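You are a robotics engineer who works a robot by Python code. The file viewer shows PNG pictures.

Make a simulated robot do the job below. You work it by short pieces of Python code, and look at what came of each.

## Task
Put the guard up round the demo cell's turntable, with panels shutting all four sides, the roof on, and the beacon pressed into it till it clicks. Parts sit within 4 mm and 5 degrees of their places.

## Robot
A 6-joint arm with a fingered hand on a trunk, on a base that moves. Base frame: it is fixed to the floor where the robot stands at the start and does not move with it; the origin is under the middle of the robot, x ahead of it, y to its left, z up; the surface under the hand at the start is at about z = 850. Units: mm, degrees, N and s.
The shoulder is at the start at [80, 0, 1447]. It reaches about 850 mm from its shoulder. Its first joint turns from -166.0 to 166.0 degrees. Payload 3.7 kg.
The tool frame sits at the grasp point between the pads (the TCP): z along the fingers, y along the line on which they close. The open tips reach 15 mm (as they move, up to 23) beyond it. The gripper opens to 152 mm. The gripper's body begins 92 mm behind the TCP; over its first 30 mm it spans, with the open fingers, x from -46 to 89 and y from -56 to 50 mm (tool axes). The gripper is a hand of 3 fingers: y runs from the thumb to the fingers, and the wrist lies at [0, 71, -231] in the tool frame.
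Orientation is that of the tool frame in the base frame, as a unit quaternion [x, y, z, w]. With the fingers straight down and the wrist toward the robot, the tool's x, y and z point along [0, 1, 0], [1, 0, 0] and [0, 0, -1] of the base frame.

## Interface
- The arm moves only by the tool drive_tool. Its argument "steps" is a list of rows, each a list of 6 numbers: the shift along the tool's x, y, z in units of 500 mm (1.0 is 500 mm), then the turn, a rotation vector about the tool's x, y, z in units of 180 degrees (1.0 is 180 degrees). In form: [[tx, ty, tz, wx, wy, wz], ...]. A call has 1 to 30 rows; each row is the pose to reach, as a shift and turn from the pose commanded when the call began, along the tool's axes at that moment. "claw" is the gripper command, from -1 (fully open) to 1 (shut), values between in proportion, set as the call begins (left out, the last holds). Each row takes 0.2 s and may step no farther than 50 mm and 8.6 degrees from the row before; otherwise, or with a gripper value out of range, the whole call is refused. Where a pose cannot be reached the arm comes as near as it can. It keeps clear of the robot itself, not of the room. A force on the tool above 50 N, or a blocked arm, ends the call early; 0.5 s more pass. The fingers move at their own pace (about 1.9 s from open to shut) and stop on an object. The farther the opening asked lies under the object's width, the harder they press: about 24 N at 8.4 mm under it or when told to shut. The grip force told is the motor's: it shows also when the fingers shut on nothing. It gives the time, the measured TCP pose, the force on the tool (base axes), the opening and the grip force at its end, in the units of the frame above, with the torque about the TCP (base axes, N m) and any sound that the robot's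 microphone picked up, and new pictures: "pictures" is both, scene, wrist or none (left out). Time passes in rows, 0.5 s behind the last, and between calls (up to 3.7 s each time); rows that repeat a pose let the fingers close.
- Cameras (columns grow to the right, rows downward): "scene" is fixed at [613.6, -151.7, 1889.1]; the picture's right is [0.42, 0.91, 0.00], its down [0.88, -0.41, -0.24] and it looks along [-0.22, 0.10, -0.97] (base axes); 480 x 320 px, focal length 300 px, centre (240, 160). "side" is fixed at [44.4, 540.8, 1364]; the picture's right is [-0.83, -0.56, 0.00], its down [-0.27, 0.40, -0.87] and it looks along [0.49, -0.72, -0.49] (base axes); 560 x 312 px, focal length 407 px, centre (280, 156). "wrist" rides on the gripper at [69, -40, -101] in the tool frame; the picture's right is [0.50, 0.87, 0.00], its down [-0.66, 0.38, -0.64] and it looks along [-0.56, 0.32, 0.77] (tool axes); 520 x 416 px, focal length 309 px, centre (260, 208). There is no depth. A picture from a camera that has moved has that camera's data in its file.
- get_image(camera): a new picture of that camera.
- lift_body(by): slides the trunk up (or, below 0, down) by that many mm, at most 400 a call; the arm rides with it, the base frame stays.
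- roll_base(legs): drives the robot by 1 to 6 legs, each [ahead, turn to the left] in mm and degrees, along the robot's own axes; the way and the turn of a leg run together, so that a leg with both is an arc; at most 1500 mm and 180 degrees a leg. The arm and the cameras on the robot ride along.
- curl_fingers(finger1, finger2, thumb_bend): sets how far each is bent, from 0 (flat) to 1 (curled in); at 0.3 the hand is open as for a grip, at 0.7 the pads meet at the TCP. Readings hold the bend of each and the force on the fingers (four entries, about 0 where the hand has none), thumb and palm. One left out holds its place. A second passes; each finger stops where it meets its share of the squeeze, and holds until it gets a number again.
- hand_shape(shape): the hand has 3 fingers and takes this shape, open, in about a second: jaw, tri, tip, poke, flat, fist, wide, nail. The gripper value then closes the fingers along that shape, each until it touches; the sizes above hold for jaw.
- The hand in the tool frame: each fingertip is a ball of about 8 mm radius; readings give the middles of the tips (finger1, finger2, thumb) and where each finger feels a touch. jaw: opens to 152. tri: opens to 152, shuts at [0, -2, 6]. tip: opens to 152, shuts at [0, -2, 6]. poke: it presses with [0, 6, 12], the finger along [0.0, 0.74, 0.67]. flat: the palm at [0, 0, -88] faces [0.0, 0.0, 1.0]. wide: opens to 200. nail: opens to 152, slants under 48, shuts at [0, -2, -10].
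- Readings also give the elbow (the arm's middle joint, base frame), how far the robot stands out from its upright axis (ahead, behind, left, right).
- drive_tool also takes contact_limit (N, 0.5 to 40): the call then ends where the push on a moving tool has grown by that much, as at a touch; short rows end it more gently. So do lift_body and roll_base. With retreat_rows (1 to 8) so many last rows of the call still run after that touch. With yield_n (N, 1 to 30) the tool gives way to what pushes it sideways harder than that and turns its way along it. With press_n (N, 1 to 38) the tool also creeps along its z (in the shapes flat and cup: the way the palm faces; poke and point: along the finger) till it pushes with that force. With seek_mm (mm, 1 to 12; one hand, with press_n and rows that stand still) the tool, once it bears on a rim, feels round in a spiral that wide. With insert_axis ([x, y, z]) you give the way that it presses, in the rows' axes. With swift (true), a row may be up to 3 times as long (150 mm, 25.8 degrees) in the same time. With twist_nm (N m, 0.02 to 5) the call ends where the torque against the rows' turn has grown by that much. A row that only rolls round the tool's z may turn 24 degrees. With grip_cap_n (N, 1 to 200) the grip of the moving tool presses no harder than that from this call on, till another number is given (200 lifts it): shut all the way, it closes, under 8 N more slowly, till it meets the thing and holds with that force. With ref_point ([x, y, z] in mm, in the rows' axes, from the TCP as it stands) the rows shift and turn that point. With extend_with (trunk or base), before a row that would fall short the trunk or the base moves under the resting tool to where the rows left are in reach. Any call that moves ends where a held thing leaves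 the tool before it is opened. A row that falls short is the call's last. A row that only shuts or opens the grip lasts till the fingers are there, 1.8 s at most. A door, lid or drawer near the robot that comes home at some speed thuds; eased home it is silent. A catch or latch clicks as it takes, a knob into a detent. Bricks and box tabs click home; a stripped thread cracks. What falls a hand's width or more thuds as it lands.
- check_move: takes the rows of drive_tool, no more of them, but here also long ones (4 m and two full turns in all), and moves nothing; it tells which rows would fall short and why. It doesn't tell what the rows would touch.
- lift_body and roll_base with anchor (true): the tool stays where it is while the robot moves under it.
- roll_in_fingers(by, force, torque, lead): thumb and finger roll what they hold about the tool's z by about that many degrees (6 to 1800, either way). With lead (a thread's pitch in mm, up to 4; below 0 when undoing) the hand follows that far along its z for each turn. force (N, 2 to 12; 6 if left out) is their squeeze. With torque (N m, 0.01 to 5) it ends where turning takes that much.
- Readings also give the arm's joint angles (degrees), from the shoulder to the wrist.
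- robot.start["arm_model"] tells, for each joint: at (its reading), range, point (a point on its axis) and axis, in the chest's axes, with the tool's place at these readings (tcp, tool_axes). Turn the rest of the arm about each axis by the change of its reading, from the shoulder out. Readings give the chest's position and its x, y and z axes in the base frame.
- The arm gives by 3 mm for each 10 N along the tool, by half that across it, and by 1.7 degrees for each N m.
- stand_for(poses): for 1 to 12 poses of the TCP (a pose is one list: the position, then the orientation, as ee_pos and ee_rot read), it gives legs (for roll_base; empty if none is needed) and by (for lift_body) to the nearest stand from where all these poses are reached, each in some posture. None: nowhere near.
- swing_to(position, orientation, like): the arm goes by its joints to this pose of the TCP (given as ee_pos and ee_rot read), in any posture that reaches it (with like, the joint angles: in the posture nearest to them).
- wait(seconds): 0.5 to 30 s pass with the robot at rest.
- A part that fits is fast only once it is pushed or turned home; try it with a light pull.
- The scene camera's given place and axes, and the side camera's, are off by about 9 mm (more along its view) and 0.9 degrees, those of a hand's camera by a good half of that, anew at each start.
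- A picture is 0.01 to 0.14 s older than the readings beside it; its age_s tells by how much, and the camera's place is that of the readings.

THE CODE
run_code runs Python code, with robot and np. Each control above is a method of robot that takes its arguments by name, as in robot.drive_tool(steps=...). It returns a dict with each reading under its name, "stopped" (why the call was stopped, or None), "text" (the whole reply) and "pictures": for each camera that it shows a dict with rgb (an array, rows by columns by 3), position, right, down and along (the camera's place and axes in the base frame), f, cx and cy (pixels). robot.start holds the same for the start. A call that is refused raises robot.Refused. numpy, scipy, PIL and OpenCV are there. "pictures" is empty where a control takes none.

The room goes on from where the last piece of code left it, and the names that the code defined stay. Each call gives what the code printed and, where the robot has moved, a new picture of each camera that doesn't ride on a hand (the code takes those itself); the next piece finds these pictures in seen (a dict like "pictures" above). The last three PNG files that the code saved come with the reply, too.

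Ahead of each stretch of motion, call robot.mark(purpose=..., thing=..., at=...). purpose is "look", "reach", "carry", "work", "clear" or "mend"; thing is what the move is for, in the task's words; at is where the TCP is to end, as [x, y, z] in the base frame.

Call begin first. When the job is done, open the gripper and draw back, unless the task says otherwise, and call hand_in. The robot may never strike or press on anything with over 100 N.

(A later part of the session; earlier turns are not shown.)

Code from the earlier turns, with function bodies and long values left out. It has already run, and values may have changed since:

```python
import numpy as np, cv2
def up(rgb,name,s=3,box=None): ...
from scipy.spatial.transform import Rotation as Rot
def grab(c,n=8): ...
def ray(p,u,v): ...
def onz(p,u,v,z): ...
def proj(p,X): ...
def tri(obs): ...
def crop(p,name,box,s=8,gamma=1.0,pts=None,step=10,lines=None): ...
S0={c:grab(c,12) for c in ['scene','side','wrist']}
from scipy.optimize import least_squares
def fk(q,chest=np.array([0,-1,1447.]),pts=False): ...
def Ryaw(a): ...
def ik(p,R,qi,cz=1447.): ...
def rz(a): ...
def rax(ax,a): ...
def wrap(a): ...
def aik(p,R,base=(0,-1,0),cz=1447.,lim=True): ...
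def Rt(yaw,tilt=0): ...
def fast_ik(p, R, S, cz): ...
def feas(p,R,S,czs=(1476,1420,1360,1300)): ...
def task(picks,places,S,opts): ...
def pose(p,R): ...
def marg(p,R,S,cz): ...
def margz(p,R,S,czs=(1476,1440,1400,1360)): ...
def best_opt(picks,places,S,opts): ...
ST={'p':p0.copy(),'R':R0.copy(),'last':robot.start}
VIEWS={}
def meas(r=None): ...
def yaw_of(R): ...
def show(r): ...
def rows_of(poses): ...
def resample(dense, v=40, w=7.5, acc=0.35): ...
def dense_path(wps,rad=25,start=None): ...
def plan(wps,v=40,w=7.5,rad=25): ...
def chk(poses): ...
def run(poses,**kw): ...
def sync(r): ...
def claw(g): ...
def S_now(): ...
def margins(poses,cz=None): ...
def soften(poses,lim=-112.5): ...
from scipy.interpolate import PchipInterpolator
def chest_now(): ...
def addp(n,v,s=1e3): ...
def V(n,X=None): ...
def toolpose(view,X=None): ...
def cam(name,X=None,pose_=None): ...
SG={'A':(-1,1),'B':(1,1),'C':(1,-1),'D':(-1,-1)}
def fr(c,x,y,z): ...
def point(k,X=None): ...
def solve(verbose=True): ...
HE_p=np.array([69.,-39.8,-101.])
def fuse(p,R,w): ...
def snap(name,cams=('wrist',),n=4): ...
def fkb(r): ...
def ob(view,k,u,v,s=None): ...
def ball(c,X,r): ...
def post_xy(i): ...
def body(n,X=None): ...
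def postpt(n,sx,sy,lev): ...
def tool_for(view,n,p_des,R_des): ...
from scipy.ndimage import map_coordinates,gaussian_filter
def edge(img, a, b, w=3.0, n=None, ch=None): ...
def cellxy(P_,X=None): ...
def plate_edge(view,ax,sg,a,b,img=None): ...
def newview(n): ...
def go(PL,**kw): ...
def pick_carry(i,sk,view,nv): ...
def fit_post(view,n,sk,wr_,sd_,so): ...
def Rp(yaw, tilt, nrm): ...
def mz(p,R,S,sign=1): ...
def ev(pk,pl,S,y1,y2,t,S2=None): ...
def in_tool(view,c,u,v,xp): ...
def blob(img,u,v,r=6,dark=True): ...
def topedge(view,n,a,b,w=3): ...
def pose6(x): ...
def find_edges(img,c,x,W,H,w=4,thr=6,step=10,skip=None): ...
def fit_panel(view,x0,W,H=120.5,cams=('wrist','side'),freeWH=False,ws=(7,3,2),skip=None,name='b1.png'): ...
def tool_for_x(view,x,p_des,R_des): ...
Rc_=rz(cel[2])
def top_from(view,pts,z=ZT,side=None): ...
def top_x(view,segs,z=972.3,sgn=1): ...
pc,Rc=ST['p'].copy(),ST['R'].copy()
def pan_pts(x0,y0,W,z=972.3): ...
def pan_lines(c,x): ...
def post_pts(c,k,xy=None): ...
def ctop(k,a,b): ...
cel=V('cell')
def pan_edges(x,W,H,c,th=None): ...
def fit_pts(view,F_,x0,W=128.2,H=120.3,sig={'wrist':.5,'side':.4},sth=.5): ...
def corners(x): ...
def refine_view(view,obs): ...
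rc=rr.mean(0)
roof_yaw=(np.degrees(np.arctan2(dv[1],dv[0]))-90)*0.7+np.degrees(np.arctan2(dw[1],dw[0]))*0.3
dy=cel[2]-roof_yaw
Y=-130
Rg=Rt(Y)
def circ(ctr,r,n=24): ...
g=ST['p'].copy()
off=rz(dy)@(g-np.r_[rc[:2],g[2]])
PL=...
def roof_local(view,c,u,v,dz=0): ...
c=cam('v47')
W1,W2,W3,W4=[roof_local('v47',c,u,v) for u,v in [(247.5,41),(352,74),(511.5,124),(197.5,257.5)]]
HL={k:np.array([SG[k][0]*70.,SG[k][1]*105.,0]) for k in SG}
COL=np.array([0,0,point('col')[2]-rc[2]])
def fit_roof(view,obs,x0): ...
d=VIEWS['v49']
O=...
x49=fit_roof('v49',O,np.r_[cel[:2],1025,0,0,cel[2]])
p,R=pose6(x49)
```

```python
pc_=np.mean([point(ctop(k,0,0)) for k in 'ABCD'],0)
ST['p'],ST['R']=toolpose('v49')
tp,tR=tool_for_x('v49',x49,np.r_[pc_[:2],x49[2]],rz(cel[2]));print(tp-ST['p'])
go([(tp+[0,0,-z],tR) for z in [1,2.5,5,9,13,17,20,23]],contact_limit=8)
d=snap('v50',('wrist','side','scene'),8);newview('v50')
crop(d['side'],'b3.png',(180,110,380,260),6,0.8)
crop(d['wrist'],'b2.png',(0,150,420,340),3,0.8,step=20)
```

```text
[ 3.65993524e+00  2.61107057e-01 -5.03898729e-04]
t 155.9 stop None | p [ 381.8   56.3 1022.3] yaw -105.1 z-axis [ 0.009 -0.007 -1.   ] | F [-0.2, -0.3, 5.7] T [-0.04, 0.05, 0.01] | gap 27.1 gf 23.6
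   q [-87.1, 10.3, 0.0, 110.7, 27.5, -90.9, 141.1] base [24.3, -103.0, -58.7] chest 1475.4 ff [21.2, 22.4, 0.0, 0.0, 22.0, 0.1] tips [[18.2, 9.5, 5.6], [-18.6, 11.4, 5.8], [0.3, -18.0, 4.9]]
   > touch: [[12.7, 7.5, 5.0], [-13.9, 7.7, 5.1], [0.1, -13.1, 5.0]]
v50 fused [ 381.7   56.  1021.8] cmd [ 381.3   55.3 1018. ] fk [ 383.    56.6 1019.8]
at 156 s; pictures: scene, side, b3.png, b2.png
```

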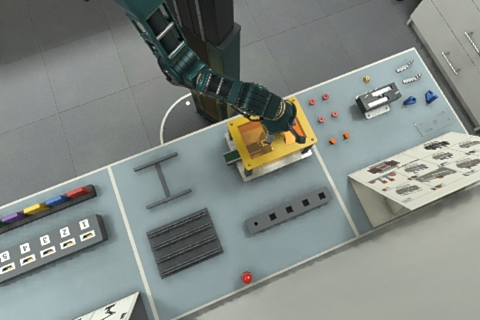

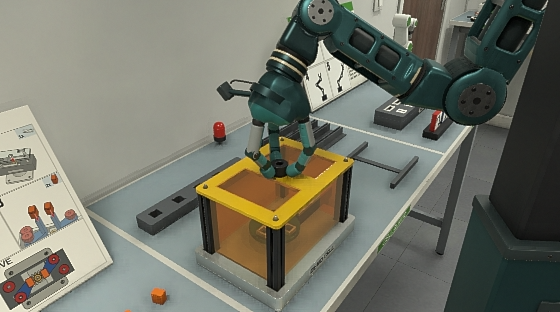

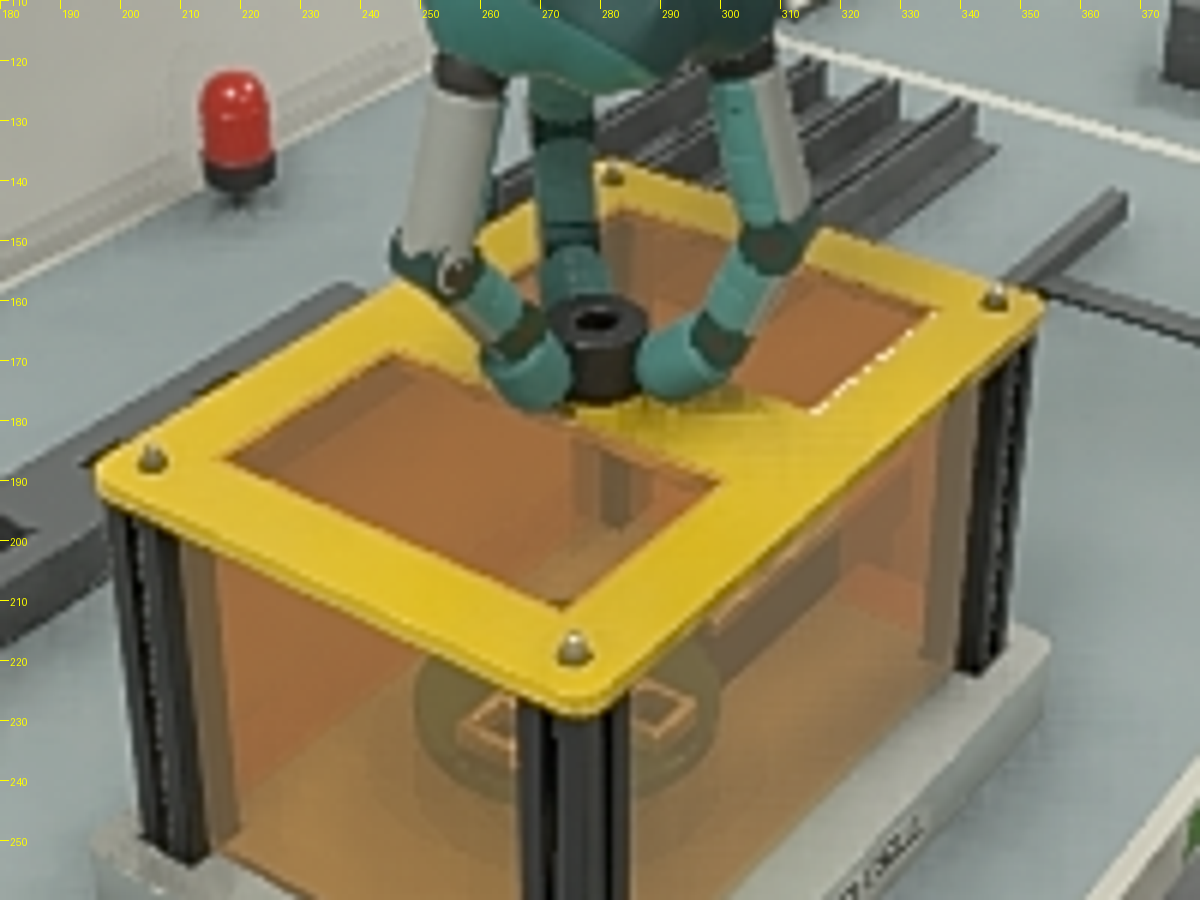

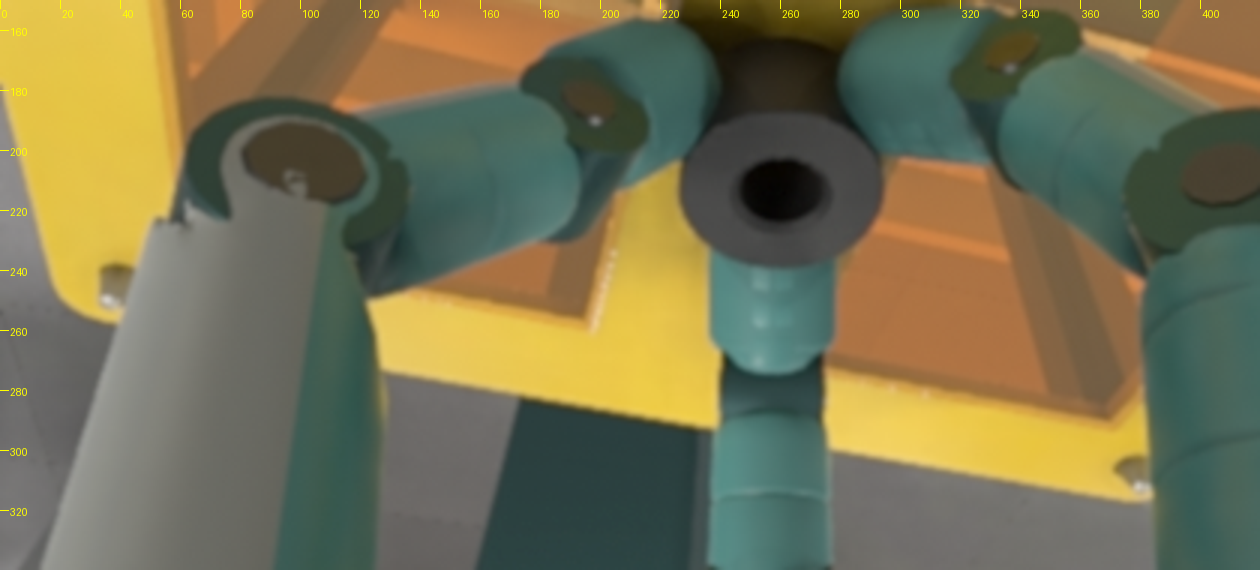

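```python
crop(VIEWS['v22']['side'],'b1.png',(270,0,560,130),5,0.9,step=20)
sd8=grab('side',16);sc8=grab('scene',16)
crop(sd8,'b2.png',(203,115,237,152),26,0.8,step=5)
crop(sc8,'b3.png',(230,262,266,298),24,0.9,step=5)
```

```text
at 156 s; pictures: b1.png, b2.png, b3.png
```

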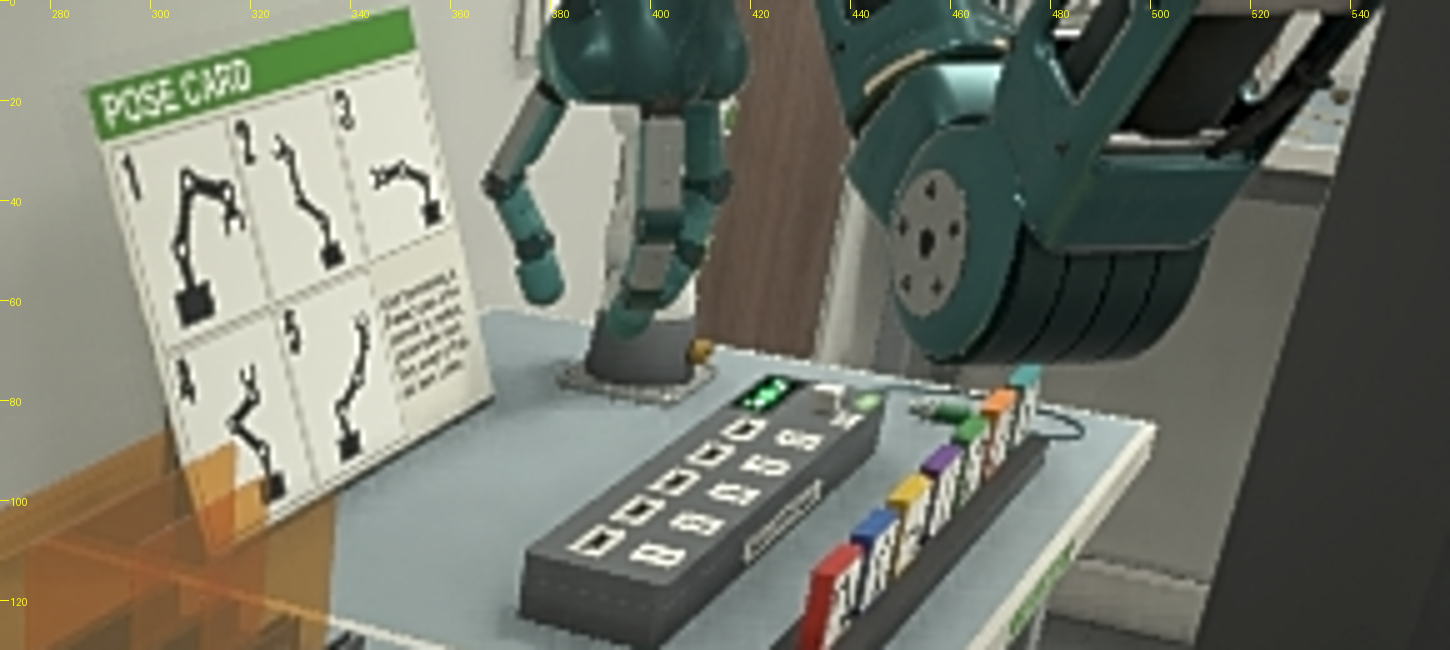

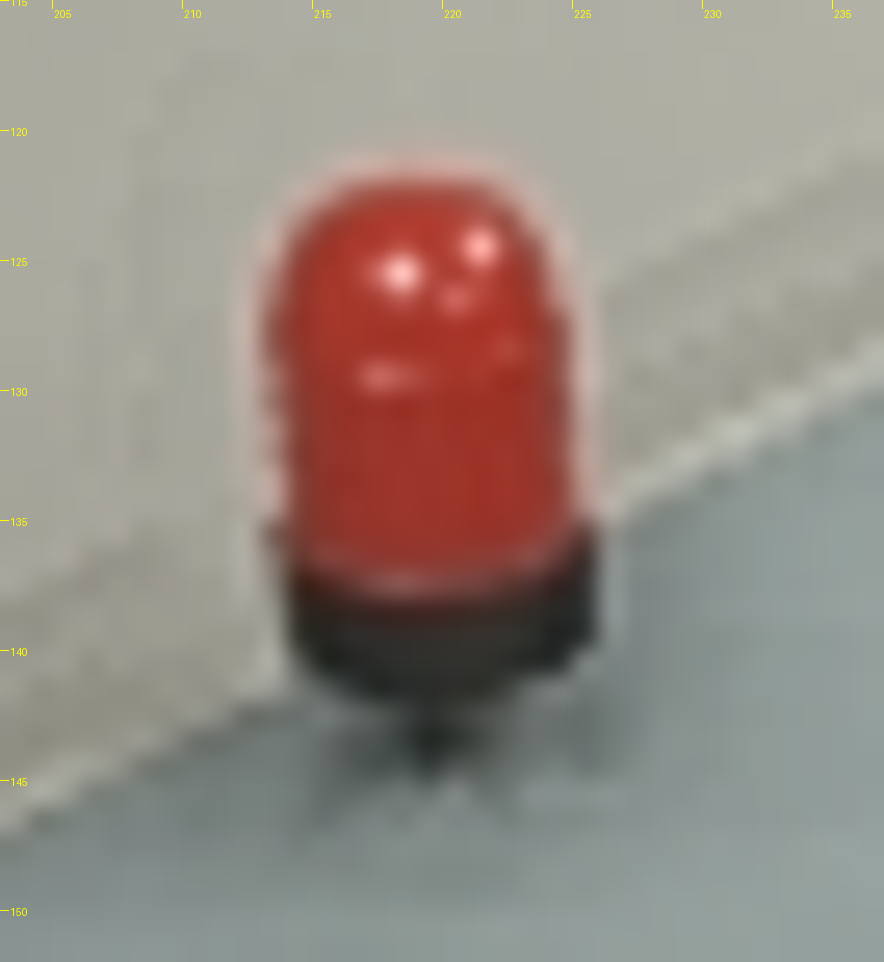

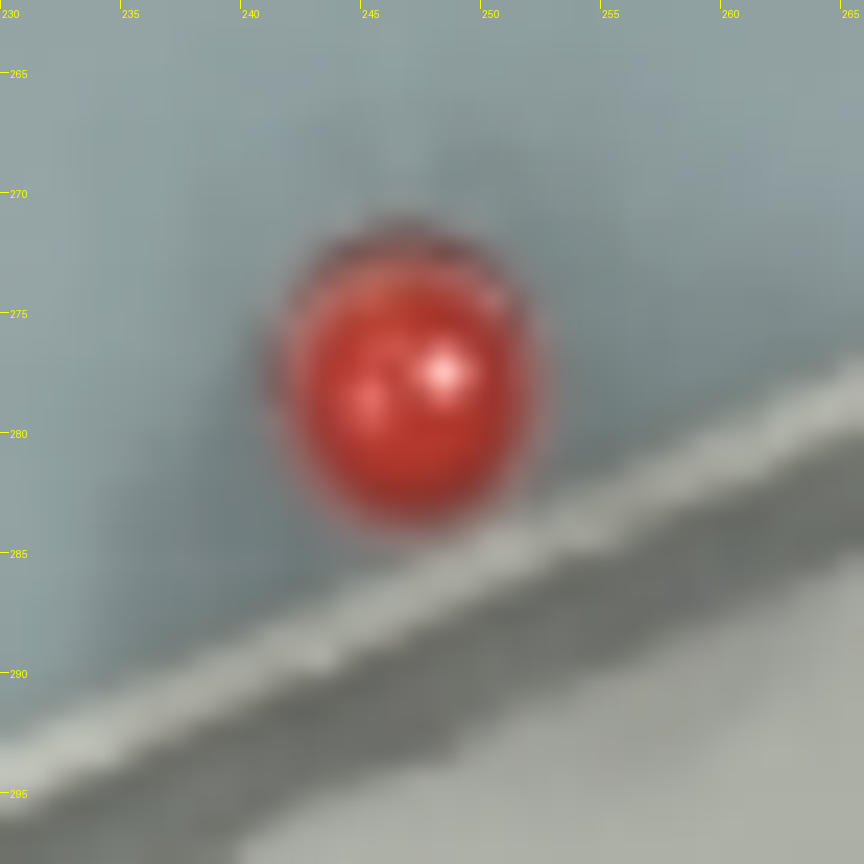

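```python
s_=cam('side');c=cam('scene')
Bc,e=tri([(s_,218.9,127.4),(c,247.1,278.4)]);print('dome centre',Bc,e,'dia',11.8*((Bc-s_['position'])@s_['along'])/s_['f'])
def z_at(cm,u,v,xy):
    o,dv=ray(cm,u,v);t=((xy-o[:2])@dv[:2])/(dv[:2]@dv[:2]);return (o+t*dv).round(1)
print('base bottom',z_at(s_,220,139,Bc[:2]),'base top',z_at(s_,219.6,135.3,Bc[:2]),'peg',z_at(s_,219.8,144.2,Bc[:2]))
print('table edge',onz(c,249,286.5,849),onz(s_,230,132.8,849))
def on_y(cm,u,v,y):
    o,dv=ray(cm,u,v);return (o+dv*(y-o[1])/dv[1]).round()
print('poster',on_y(s_,286.5,18,-530),on_y(s_,303,60,-530),on_y(s_,312,111,-530))
crop(VIEWS['v1']['wrist'],'b1.png',(330,260,450,416),6,0.8,pts=[proj(cam('v1'),Bc)],lines=[proj(cam('v1'),circ(np.r_[Bc[:2],z],17)) for z in(865,877)])
crop(VIEWS['start']['wrist'],'b2.png',(330,260,450,416),6,0.8,pts=[proj(cam('start'),Bc)],lines=[proj(cam('start'),circ(np.r_[Bc[:2],z],17)) for z in(865,877)])
crop(VIEWS['v46']['side'],'b3.png',(340,0,470,90),8,0.9,step=10)
```

```text
dome centre [ 749.88764589 -192.63423561  898.77341476] [array([-0., -0.]), array([-0., -0.])] dia 31.893123182953634
base bottom [ 749.4 -193.1  863.7] base top [ 749.6 -192.9  875. ] peg [ 750.6 -192.   847.8]
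table edge [ 781.43752612 -198.72001878  849.        ] [ 773.55834985 -261.79588725  849.        ]
poster [ 759. -530. 1133.] [ 696. -530. 1015.] [ 656. -530.  854.]
at 156 s; pictures: b1.png, b2.png, b3.png
```

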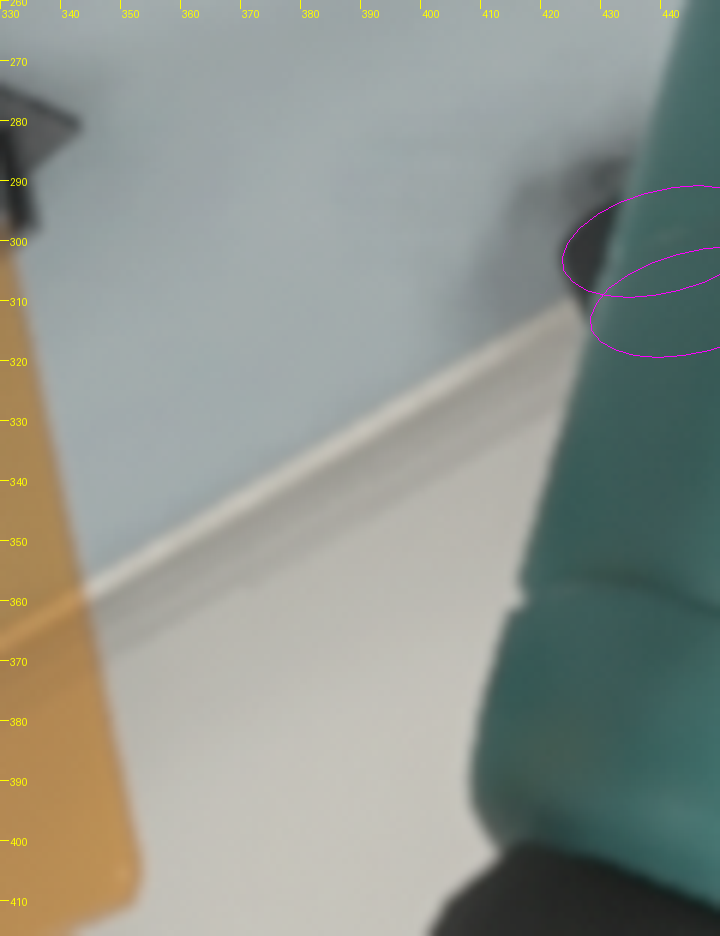

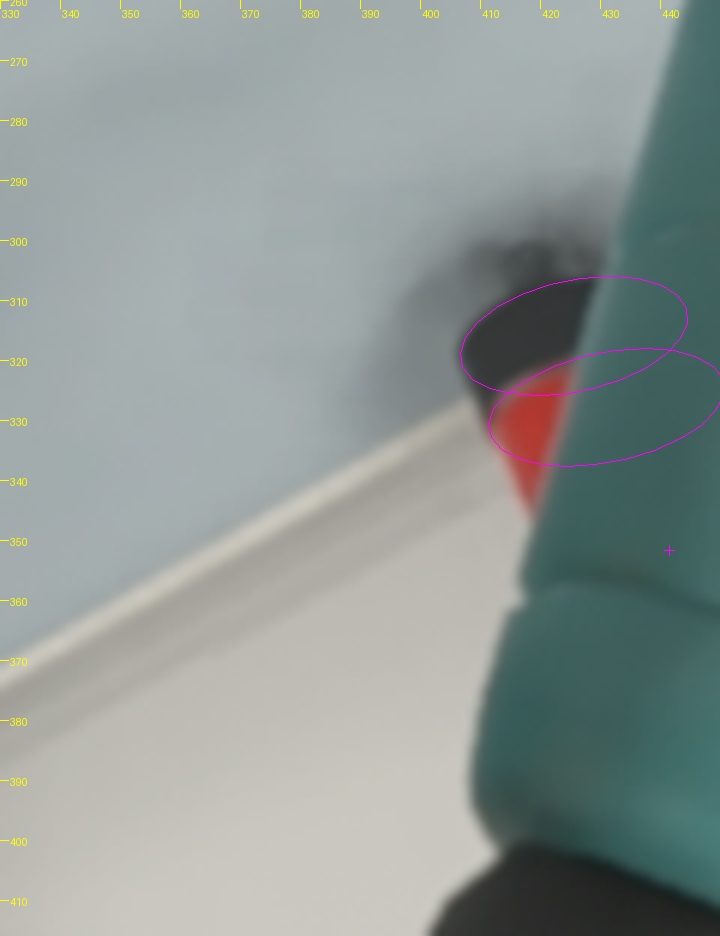

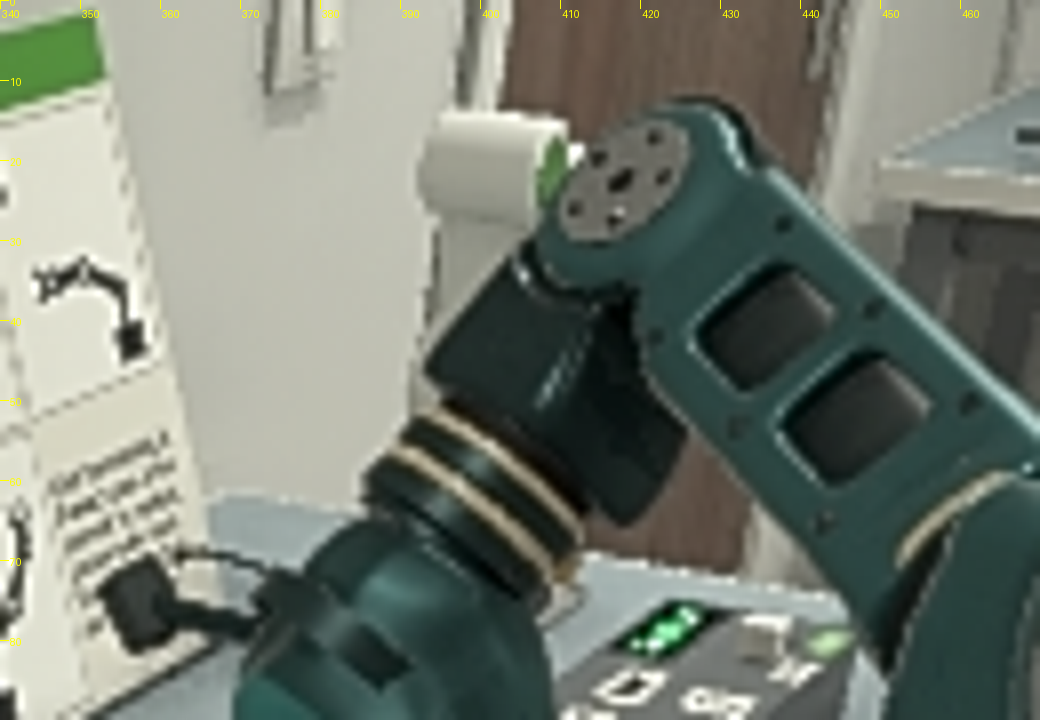

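```python
import matplotlib;matplotlib.use('Agg');import matplotlib.pyplot as plt
fig,ax=plt.subplots(4,1,figsize=(9,9))
Rc_=rz(cel[2]);E0=np.array([783,-195,849.])
info=[]
for a,(nm,img,cm,ys) in zip(ax,[('scene',sc8,cam('scene'),(-150,-40)),('side',VIEWS['v46']['side'],cam('side'),(-100,0)),('v1',VIEWS['v1']['wrist'],cam('v1'),(-440,-300)),('start',S0['wrist'],cam('start'),(-480,-330))]):
    G=img['rgb'].astype(float).mean(2);xs=np.arange(-20,120,.5);pr=[]
    for y in np.linspace(ys[0]+195,ys[1]+195,30):
        P_=E0+np.c_[xs,np.full_like(xs,y),0*xs]@Rc_.T;uv=proj(cm,P_);pr.append(map_coordinates(G,[uv[:,1]-.5,uv[:,0]-.5],order=1))
    pr=np.mean(pr,0);o=Rc_.T@(cm['position']-E0);a.plot(xs,pr);a.set_title(f"{nm} cam dx {o[0]:.0f} dz {o[2]:.0f}");a.grid()
plt.tight_layout();plt.savefig('b1.png')
```

```text
Traceback (most recent call last):
  File "code86", line 2, in <module>
    import matplotlib;matplotlib.use('Agg');import matplotlib.pyplot as plt
    ^^^^^^^^^^^^^^^^^
ModuleNotFoundError: No module named 'matplotlib'
at 156 s; pictures: none, as the robot has not moved
```

```python
Rc_=rz(cel[2]);E0=np.array([783,-195,849.])
from scipy.signal import find_peaks
for nm,img,cm,ys in [('scene',sc8,cam('scene'),(-150,-40)),('side',VIEWS['v46']['side'],cam('side'),(-100,0)),('v1',VIEWS['v1']['wrist'],cam('v1'),(-440,-330)),('start',S0['wrist'],cam('start'),(-480,-330))]:
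    G=img['rgb'].astype(float).mean(2);xs=np.arange(-20,160,.5);pr=[]
    for y in np.linspace(ys[0]+195,ys[1]+195,30):
        P_=E0+np.c_[xs,np.full_like(xs,y),0*xs]@Rc_.T;uv=proj(cm,P_);pr.append(map_coordinates(G,[uv[:,1]-.5,uv[:,0]-.5],order=1))
    pr=np.mean(pr,0);o=Rc_.T@(cm['position']-E0);gr=np.gradient(gaussian_filter(pr,2))*2
    pk,_=find_peaks(np.abs(gr),prominence=.15)
    print(nm,'cam dx %.0f dz %.0f'%(o[0],o[2]),[(xs[i],round(gr[i],1)) for i in pk]);print('  ',pr[::8].round().astype(int).tolist())
```

```text
scene cam dx -167 dz 1033 [(np.float64(-13.5), np.float64(-1.3)), (np.float64(-6.5), np.float64(8.7)), (np.float64(0.5), np.float64(-14.3)), (np.float64(7.5), np.float64(1.6)), (np.float64(16.0), np.float64(7.2)), (np.float64(30.5), np.float64(0.2)), (np.float64(125.5), np.float64(-3.6)), (np.float64(140.0), np.float64(-3.6)), (np.float64(153.0), np.float64(-3.6))]
   [145, 142, 137, 145, 177, 154, 107, 111, 115, 137, 158, 160, 159, 160, 160, 161, 161, 161, 161, 161, 161, 161, 162, 162, 162, 162, 162, 162, 161, 161, 161, 161, 161, 162, 162, 162, 156, 140, 129, 113, 102, 86, 75, 59, 43]
side cam dx -756 dz 514 [(np.float64(-16.5), np.float64(-0.9)), (np.float64(-9.5), np.float64(8.1)), (np.float64(-2.5), np.float64(-8.9)), (np.float64(12.0), np.float64(2.1)), (np.float64(20.0), np.float64(-0.9)), (np.float64(28.0), np.float64(2.8)), (np.float64(35.5), np.float64(-0.2))]
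   [135, 132, 134, 164, 164, 131, 126, 130, 137, 142, 139, 137, 145, 153, 152, 152, 152, 151, 151, 151, 151, 151, 151, 151, 151, 151, 151, 151, 151, 151, 151, 151, 151, 151, 151, 151, 151, 150, 150, 150, 150, 150, 150, 150, 150]
v1 cam dx -348 dz 209 [(np.float64(-14.5), np.float64(-0.3)), (np.float64(-7.0), np.float64(4.3)), (np.float64(0.0), np.float64(-4.3)), (np.float64(14.0), np.float64(1.4)), (np.float64(27.5), np.float64(2.0)), (np.float64(113.5), np.float64(-1.2))]
   [120, 120, 119, 126, 141, 131, 119, 122, 125, 131, 133, 135, 142, 148, 151, 153, 155, 158, 160, 162, 164, 167, 169, 171, 172, 173, 174, 175, 176, 173, 170, 165, 161, 157, 152, 148, 143, 139, 135, 130, 126, 122, 118, 114, 110]
start cam dx -306 dz 178 [(np.float64(-18.0), np.float64(0.4)), (np.float64(-6.0), np.float64(5.0)), (np.float64(1.0), np.float64(-4.3)), (np.float64(15.0), np.float64(1.6)), (np.float64(28.5), np.float64(2.1)), (np.float64(114.0), np.float64(-2.9)), (np.float64(122.0), np.float64(-3.0)), (np.float64(130.5), np.float64(-3.0)), (np.float64(138.5), np.float64(-3.0)), (np.float64(146.5), np.float64(-2.8)), (np.float64(155.0), np.float64(-2.8))]
   [121, 123, 123, 129, 148, 144, 129, 129, 132, 138, 141, 142, 148, 155, 158, 160, 162, 165, 167, 169, 170, 171, 172, 173, 175, 176, 177, 178, 179, 180, 181, 182, 182, 180, 171, 169, 160, 156, 148, 145, 136, 134, 125, 124, 115]
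at 156 s; pictures: none, as the robot has not moved
```

```python
S=S_now()
Rb0=Rp(118.4,-15.5,88.4);print(Rb0[:,2],Rb0@HE_p)
gb=np.r_[Bc[:2],890]-5.5*Rb0[:,2];print(gb)
for cz in (1260,1230,1200,1170,1140):
    o=fast_ik(gb,Rb0,S,cz);print(cz,None if o is None else o[0].round())
def hand_pts(gap=44):
    r=gap/2+8;P_=[]
    for a in (30,150,270):
        u=np.array([np.cos(np.radians(a)),np.sin(np.radians(a)),0])
        P_+=[(u*r+[0,0,6],11),(u*(r+11)+[0,0,-13],12),(u*(r+30)+[0,0,-43],13),(u*48+[0,0,-90],16)]
    P_+=[(np.array([0,0,-115.]),50),(np.array([74,-42,-104.]),22),(np.array([0,71,-231.]),55),(np.array([0,35,-185.]),45)]
    return P_
def xmax(p,R,gap=44): return max(((R@q+p)[0]-0.028*((R@q+p)[1]+195)+r) for q,r in hand_pts(gap))
print('toward wall',xmax(gb,Rb0))
for Yp in (150,165,180,195):
    Rq=rz(Yp-118.4)@Rb0
    print(Yp,[None if fast_ik(np.r_[cel[:2],z],Rq,S,1476) is None else fast_ik(np.r_[cel[:2],z],Rq,S,1476)[0].round().tolist() for z in (1085,1050)])
```

```text
[ 0.26713418 -0.00746173 -0.96363045] [-67.29749006 -67.11492196  86.6756891 ]
[ 748.41840788 -192.59319608  895.29996749]
1260 None
1230 [  -4.   66.    0.   27.  -42.  -66. -101.]
1200 [  -4.   66.    0.   34.  -40.  -71. -106.]
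1170 [  -4.   67.    0.   38.  -39.  -75. -109.]
1140 [  -4.   69.    0.   40.  -38.  -78. -112.]
toward wall 778.7790116621492
150 [[-49.0, 9.0, 0.0, 124.0, -45.0, -103.0, -119.0], [-49.0, 6.0, 0.0, 119.0, -44.0, -97.0, -113.0]]
165 [[-45.0, 7.0, 0.0, 128.0, -34.0, -95.0, -130.0], [-45.0, 3.0, 0.0, 123.0, -34.0, -88.0, -126.0]]
180 [[-39.0, 5.0, 0.0, 130.0, -20.0, -89.0, -144.0], [-39.0, 1.0, 0.0, 125.0, -20.0, -81.0, -141.0]]
195 [[-33.0, 5.0, 0.0, 130.0, -4.0, -85.0, -159.0], [-33.0, 1.0, 0.0, 125.0, -4.0, -77.0, -158.0]]
at 156 s; pictures: none, as the robot has not moved
```

```python
def fkw(q,cz):
    b=ST['last']['robot x, y, heading'];q=np.array(q,float);p,R=fk(q,np.array([0,0,cz]));return p+[S[0]-80,S[1],0],R
DZ=275;cz=1475.5
pre=gb-58*Rb0[:,2]+[-8,0,0]
p_,R_=VIEWS['v50']['pose'];up=p_+[0,0,62]
qA=fast_ik(up,Rt(-98),S,cz)[0];qB=fast_ik(pre+[0,0,DZ],Rb0,S,cz)[0];print(qA.round(),qB.round())
qM1=qA*.67+qB*.33;qM2=qA*.33+qB*.67;qM1[5]=-108;qM2[5]=-106;qM1[1]+=6;qM2[1]+=3
f=PchipInterpolator([0,.33,.67,1],np.array([qA,qM1,qM2,qB]))
D=[fkw(f(t),cz) for t in np.linspace(0,1,80)]
D=[(p_,R_),(p_+[0,0,15],R_),(p_+[0,0,35],rz(2)@R_)]+D
PLs=resample(D,45,8.3);print(len(PLs))
for p,R in PLs[::2]+PLs[-1:]:
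    low=min((R@q+p)[2]-r for q,r in hand_pts())
    print(p.round(),round(yaw_of(R)),'tilt',round(np.degrees(np.arccos(min(1,-R[2,2])))),'xmax',round(xmax(p,R)),'low',round(low),margins([(p,R)],cz))
```

```text
[ -27.   17.    0.  117.   33. -105.  142.] [  -4.   62.    0.   55.  -38.  -84. -117.]
33
[ 382.   56. 1037.] -105 tilt 1 xmax 478 low 1020 [(21, 113, 143)]
[ 403.   51. 1088.] -95 tilt 4 xmax 487 low 1070 [(9, 116, 137)]
[ 469.   36. 1107.] -87 tilt 18 xmax 521 low 1085 [(9, 112, 119)]
[ 529.   22. 1134.] -79 tilt 30 xmax 566 low 1110 [(8, 107, 101)]
[ 583.    8. 1163.] -71 tilt 41 xmax 615 low 1135 [(7, 103, 83)]
[ 627.   -3. 1192.] -62 tilt 51 xmax 657 low 1159 [(7, 99, 65)]
[ 663.  -11. 1214.] -49 tilt 58 xmax 688 low 1177 [(7, 94, 46)]
[ 690.  -17. 1228.] -29 tilt 62 xmax 711 low 1184 [(7, 90, 28)]
[ 708.  -23. 1233.] 2 tilt 63 xmax 729 low 1186 [(8, 86, 10)]
[ 720.  -30. 1232.] 33 tilt 61 xmax 746 low 1188 [(8, 81, -8)]
[ 725.  -40. 1227.] 54 tilt 57 xmax 755 low 1189 [(9, 77, -26)]
[ 726.  -54. 1221.] 69 tilt 50 xmax 758 low 1187 [(10, 73, -44)]
[ 726.  -74. 1217.] 81 tilt 43 xmax 760 low 1187 [(13, 69, -61)]
[ 726. -100. 1215.] 92 tilt 35 xmax 759 low 1190 [(17, 65, -78)]
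[ 726. -132. 1216.] 102 tilt 27 xmax 759 low 1191 [(22, 61, -94)]
[ 725. -170. 1222.] 112 tilt 19 xmax 757 low 1196 [(28, 57, -109)]
[ 725. -192. 1226.] 117 tilt 16 xmax 755 low 1201 [(31, 55, -117)]
[ 725. -192. 1226.] 117 tilt 16 xmax 755 low 1201 [(31, 55, -117)]
at 156 s; pictures: none, as the robot has not moved
```

```python
ST['p'],ST['R']=p_+[0,0,-3.2],R_
robot.mark(purpose='clear',thing='roof',at=up.tolist())
go([(p_,R_)]+plan([(p_+[0,0,25],R_),(up,Rt(-98))],v=32,w=6,rad=5),claw=claw(44))
snap('v51',('wrist','side'),4);newview('v51')
D=[(ST['p'],ST['R'])]+[fkw(f(t),cz) for t in np.linspace(0,1,80)[1:-1]]+[(pre+[0,0,DZ],Rb0)]
PLs=resample(D,45,8.45,acc=0.5);print(len(PLs))
robot.mark(purpose='reach',thing='beacon',at=gb.tolist())
go(PLs)
pc,Rc=ST['p'].copy(),ST['R'].copy()
d=snap('v52',('wrist',),4);newview('v52')
print('xmax',xmax(*d['pose']))
assert xmax(*d['pose'])<765
sync(robot.lift_body(by=-DZ));ST['p'],ST['R']=pc-[0,0,DZ],Rc
d=snap('v53',('wrist','side'),6);newview('v53');c=cam('v53')
crop(VIEWS['v52']['wrist'],'b1.png',(0,0,520,416),2,0.8,step=20,lines=[ball(cam('v52'),Bc,16)])
crop(d['wrist'],'b2.png',(130,40,390,300),4,0.8,step=20,lines=[ball(c,Bc,16),proj(c,circ(np.r_[Bc[:2],865],17))])
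crop(d['side'],'b3.png',(170,30,300,160),8,0.8)
```

```text
t 157.3 stop None | p [ 381.8   55.1 1084.6] yaw -97.9 z-axis [ 0.     0.002 -1.   ] | F [-0.3, 0.3, 0.0] T [0.0, 0.03, 0.01] | gap 43.5 gf 0.0
   q [-85.6, 16.5, 0.0, 117.0, 33.2, -105.0, 141.9] base [24.3, -103.0, -58.7] chest 1476.7 ff [0.0, 0.1, 0.0, 0.0, 0.0, 0.0] tips [[25.4, 14.9, 6.2], [-25.9, 15.0, 5.3], [-0.2, -29.9, 5.7]]
v51 fused [ 381.9   54.7 1083.5] cmd [ 381.7   56.  1083.8] fk [ 383.3   55.2 1083.7]
30
would fall short: row 24, 25, 26, 27, 28, 29, 30 (row 24: the arm is stretched; short by 11.0 mm and 279.0 degrees; another posture of the arm reaches the last pose; with extend_with the robot looks for a place from which the rows are in reach)
fingertips at the last pose, as now bent (base frame): [[698.0, -192.0, 1213.0], [742.0, -168.0, 1225.0], [740.0, -219.0, 1225.0]] [(10, 116, 138), (9, 114, 129), (9, 112, 120), (8, 110, 111), (8, 107, 102), (8, 105, 92), (7, 103, 83), (7, 101, 74), (7, 98, 64), (7, 96, 55), (7, 94, 45), (7, 92, 36), (7, 89, 27), (8, 87, 17), (8, 85, 8), (8, 83, -1), (8, 81, -11), (9, 78, -20), (9, 76, -29), (10, 74, -38), (11, 72, -47), (12, 70, -56), (14, 68, -64), (16, 66, -73), (19, 64, -81), (21, 62, -89), (24, 60, -97), (27, 58, -105), (29, 56, -113), (31, 55, -117)]
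Traceback (most recent call last):
  File "code90", line 9, in <module>
    go(PLs)
    ~~^^^^^
  File "code31", line 6, in go
    if 'short' in r['text']: print(r['text'],margins(PL));raise RuntimeError('reach')
                                                          ^^^^^^^^^^^^^^^^^^^^^^^^^^^
RuntimeError: reach
at 157 s; pictures: scene, side
```

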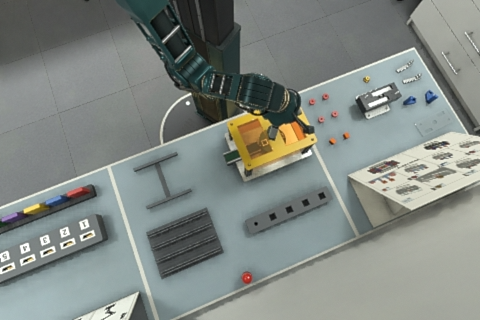

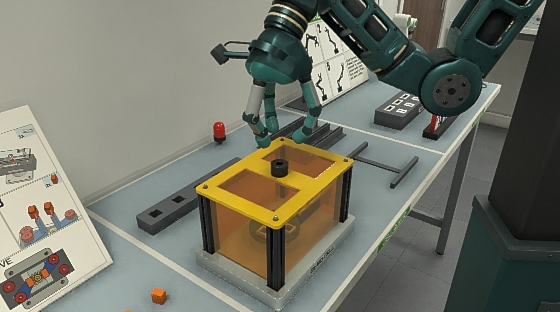

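```python
def rows_of(poses):
    out=[];prev=np.zeros(3)
    for p,R in poses:
        rv=Rot.from_matrix(ST['R'].T@R).as_rotvec();n=np.linalg.norm(rv)
        if n>1 and np.linalg.norm(rv*(1-2*np.pi/n)-prev)<np.linalg.norm(rv-prev): rv=rv*(1-2*np.pi/n)
        prev=rv;out.append([float(x) for x in np.r_[ST['R'].T@(np.array(p)-ST['p'])/500,rv/np.pi]])
    return out
rw=np.array(rows_of(PLs));st=np.linalg.norm(np.diff(rw[:,3:],axis=0),axis=1)*180;print(st.round(1),np.abs(rw).max())
r=chk(PLs)
if 'short' not in r['text'] and st.max()<8.6 and np.abs(rw).max()<=1: go(PLs)
else:
    D1=resample(D[:41],45,7.6,acc=0.5);go(D1)
    go(resample([D1[-1]]+D[41:],45,7.6,acc=0.5))
pc,Rc=ST['p'].copy(),ST['R'].copy()
d=snap('v52',('wrist',),4);newview('v52')
print('xmax',xmax(*d['pose']))
assert xmax(*d['pose'])<765
sync(robot.lift_body(by=-DZ));ST['p'],ST['R']=pc-[0,0,DZ],Rc
d=snap('v53',('wrist','side'),6);newview('v53');c=cam('v53')
crop(VIEWS['v52']['wrist'],'b1.png',(0,0,520,416),2,0.8,step=20,lines=[ball(cam('v52'),Bc,16)])
crop(d['wrist'],'b2.png',(130,40,390,300),4,0.8,step=20,lines=[ball(c,Bc,16),proj(c,circ(np.r_[Bc[:2],865],17))])
crop(d['side'],'b3.png',(170,30,300,160),8,0.8)
```

```text
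[ 8.3  8.3  8.3  8.3  8.3  8.3  8.4  8.4  8.4  8.4  8.5  8.5  8.6  8.7
  8.8  8.9  9.   9.1  9.3  9.3  9.4  9.6  9.9 10.2 10.6 11.1 11.7 12.5
  6.5] 1.1881802805422155
30 rows: every row is in reach
fingertips at the last pose, as now bent (base frame): [[698.0, -192.0, 1213.0], [742.0, -168.0, 1225.0], [740.0, -219.0, 1225.0]]
t 161.1 stop None | p [ 708.5  -24.9 1234.9] yaw -0.7 z-axis [ 0.888  0.076 -0.453] | F [-1.2, -0.1, -0.3] T [0.02, 0.02, -0.03] | gap 43.9 gf 0.1
   q [-74.2, 44.8, 0.0, 85.2, -2.6, -107.0, 10.9] base [24.3, -103.0, -58.7] chest 1476.7 ff [0.0, 0.1, 0.0, 0.0, 0.0, 0.0] tips [[25.4, 14.9, 6.2], [-25.9, 15.0, 5.3], [-0.2, -29.9, 5.7]]
t 165.4 stop None | p [ 724.7 -192.  1227. ] yaw 117.5 z-axis [ 0.264 -0.009 -0.965] | F [0.2, 0.4, 0.1] T [-0.02, 0.0, 0.03] | gap 43.9 gf 0.0
   q [-63.1, 62.8, 0.0, 54.4, -37.7, -84.0, -116.6] base [24.3, -103.0, -58.7] chest 1476.7 ff [0.0, 0.1, 0.1, 0.1, 0.0, 0.0] tips [[25.4, 14.9, 6.2], [-25.9, 15.0, 5.3], [-0.2, -29.9, 5.7]]
v52 fused [ 724.6 -192.7 1226.6] cmd [ 724.9 -192.2 1226.2] fk [ 726.2 -191.9 1227.7]
xmax 755.0545030040164
t 169.1 stop None | p [ 724.4 -192.3  952.6] yaw 117.5 z-axis [ 0.268 -0.008 -0.963] | F [-0.1, 0.1, -0.5] T [-0.01, 0.0, -0.01] | gap 43.9 gf 0.1
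   q [-63.1, 62.8, 0.0, 54.9, -37.6, -84.4, -116.8] base [24.3, -103.0, -58.7] chest 1199.9 ff [0.0, 0.0, 0.0, 0.0, 0.0, 0.0] tips [[25.4, 14.9, 6.2], [-25.9, 15.0, 5.3], [-0.2, -29.9, 5.7]]
v53 fused [ 724.3 -192.9  952.5] cmd [ 724.9 -192.2  951.2] fk [ 725.6 -191.6  953. ]
at 169 s; pictures: scene, side, b1.png, b2.png, b3.png
```

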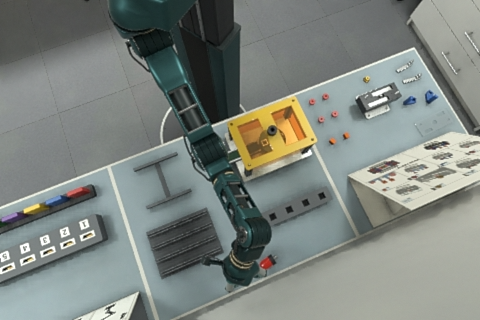

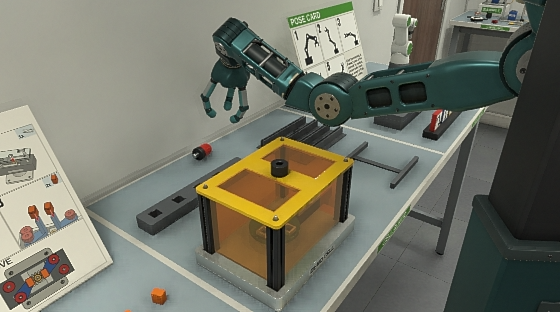

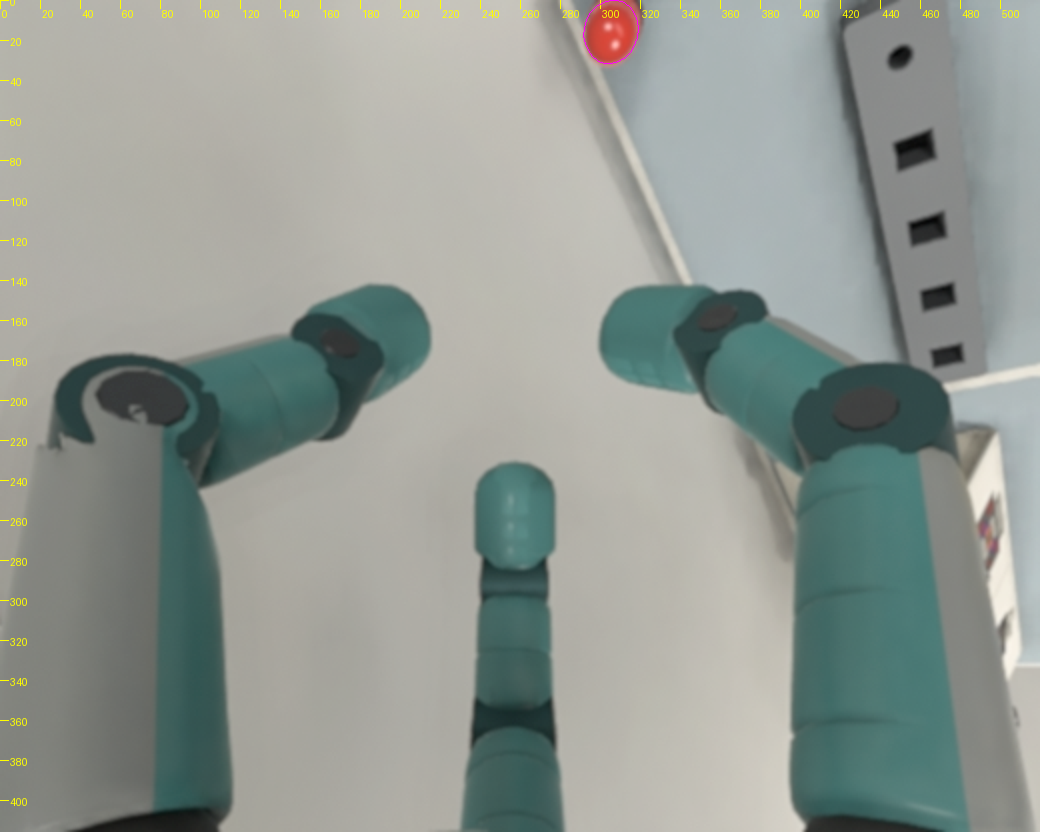

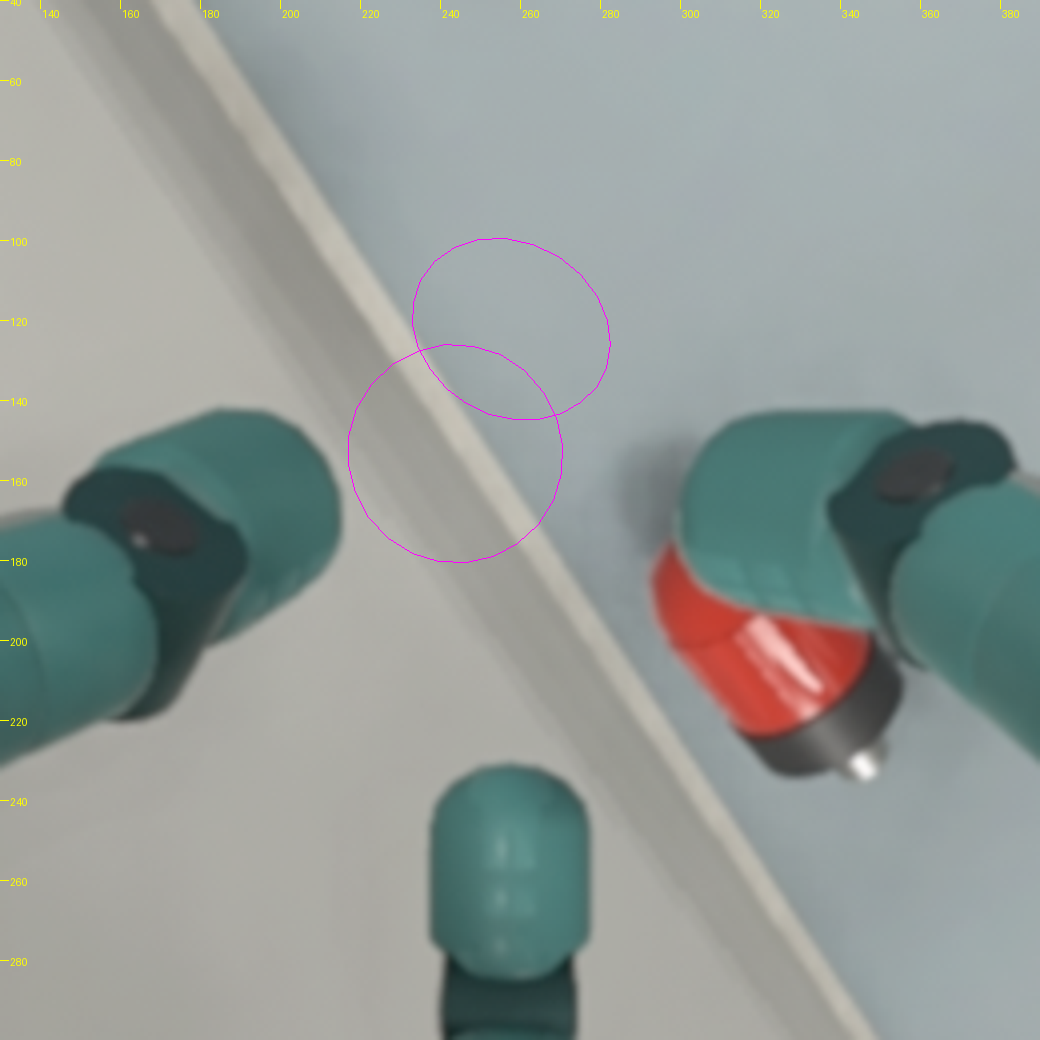

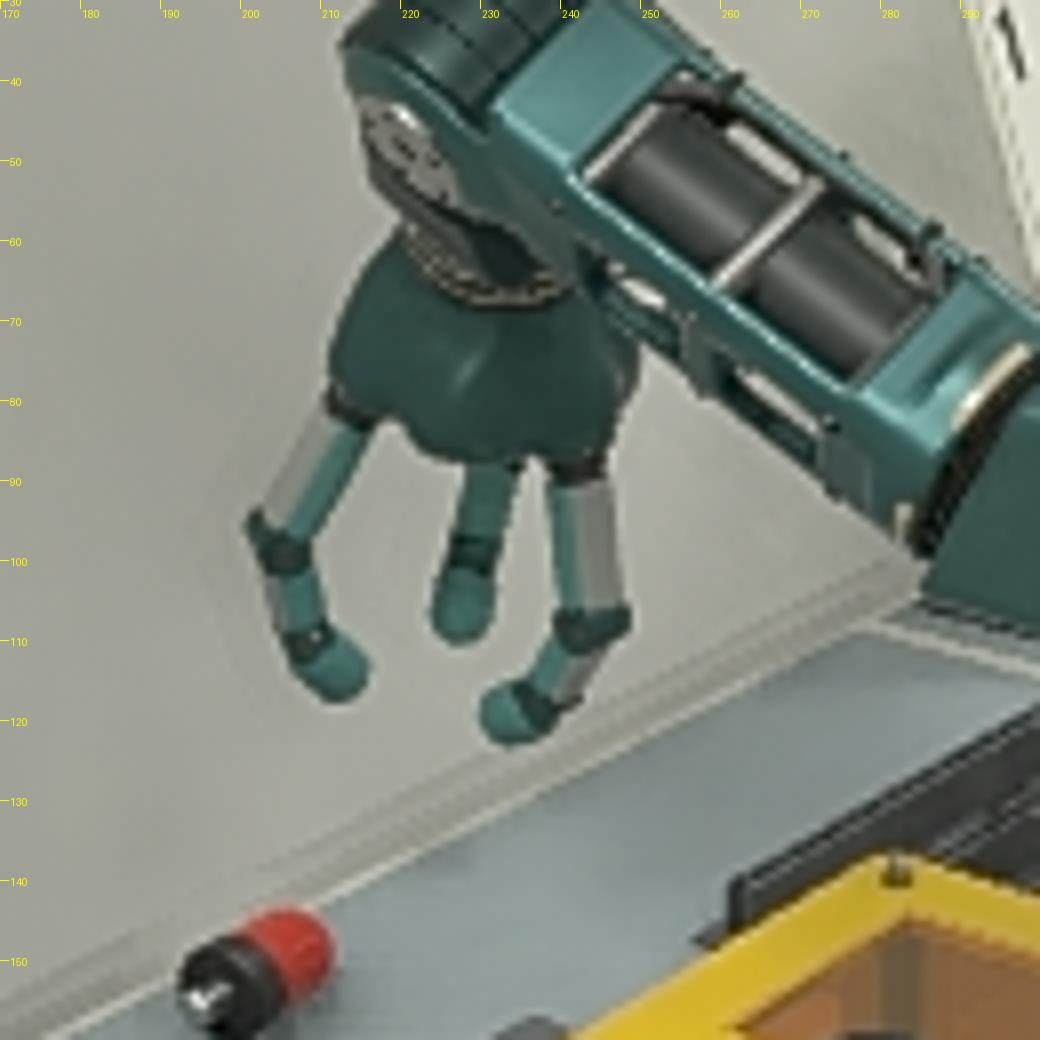

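```python
print(ST['last']['text'])
d=snap('v54',('wrist','side','scene'),10);newview('v54')
crop(d['wrist'],'b1.png',(260,130,400,270),7,0.8,step=10)
crop(d['side'],'b2.png',(180,130,230,175),20,0.8,step=5)
crop(d['scene'],'b3.png',(245,240,295,290),18,0.8,step=5)
```

```text
clock: 169.1
ee_pos: [724.4, -192.3, 952.6]
ee_rot: [-0.243, 0.961, -0.037, 0.13]
ft_force: [-0.1, 0.1, -0.5]
ft_torque: [-0.01, 0.0, -0.01]
finger_gap: 43.9
finger_force: 0.1
shape: jaw
bend: [0.59, 0.58, 0.59]
finger forces: [0.0, 0.0, 0.0, 0.0, 0.0, 0.0]
fingertips: [[25.4, 14.9, 6.2], [-25.9, 15.0, 5.3], [-0.2, -29.9, 5.7]]
joint angles: [-63.1, 62.8, 0.0, 54.9, -37.6, -84.4, -116.8]
elbow: [381.4, -148.8, 1076.0]
trunk travel left (down, up): [-563.0, 277.0]
robot x, y, heading: [24.3, -103.0, -58.7]
stands out: [507.0, 268.0, 612.0, 304.0]
chest position: [22.6, -102.9, 1199.9]
chest axes: [[0.5179, -0.8554, 0.0], [0.8554, 0.5179, -0.0002], [0.0002, 0.0001, 1.0]]
v54 fused [ 724.3 -192.9  952.5] cmd [ 724.9 -192.2  951.2] fk [ 725.6 -191.6  953. ]
at 169 s; pictures: b1.png, b2.png, b3.png
```

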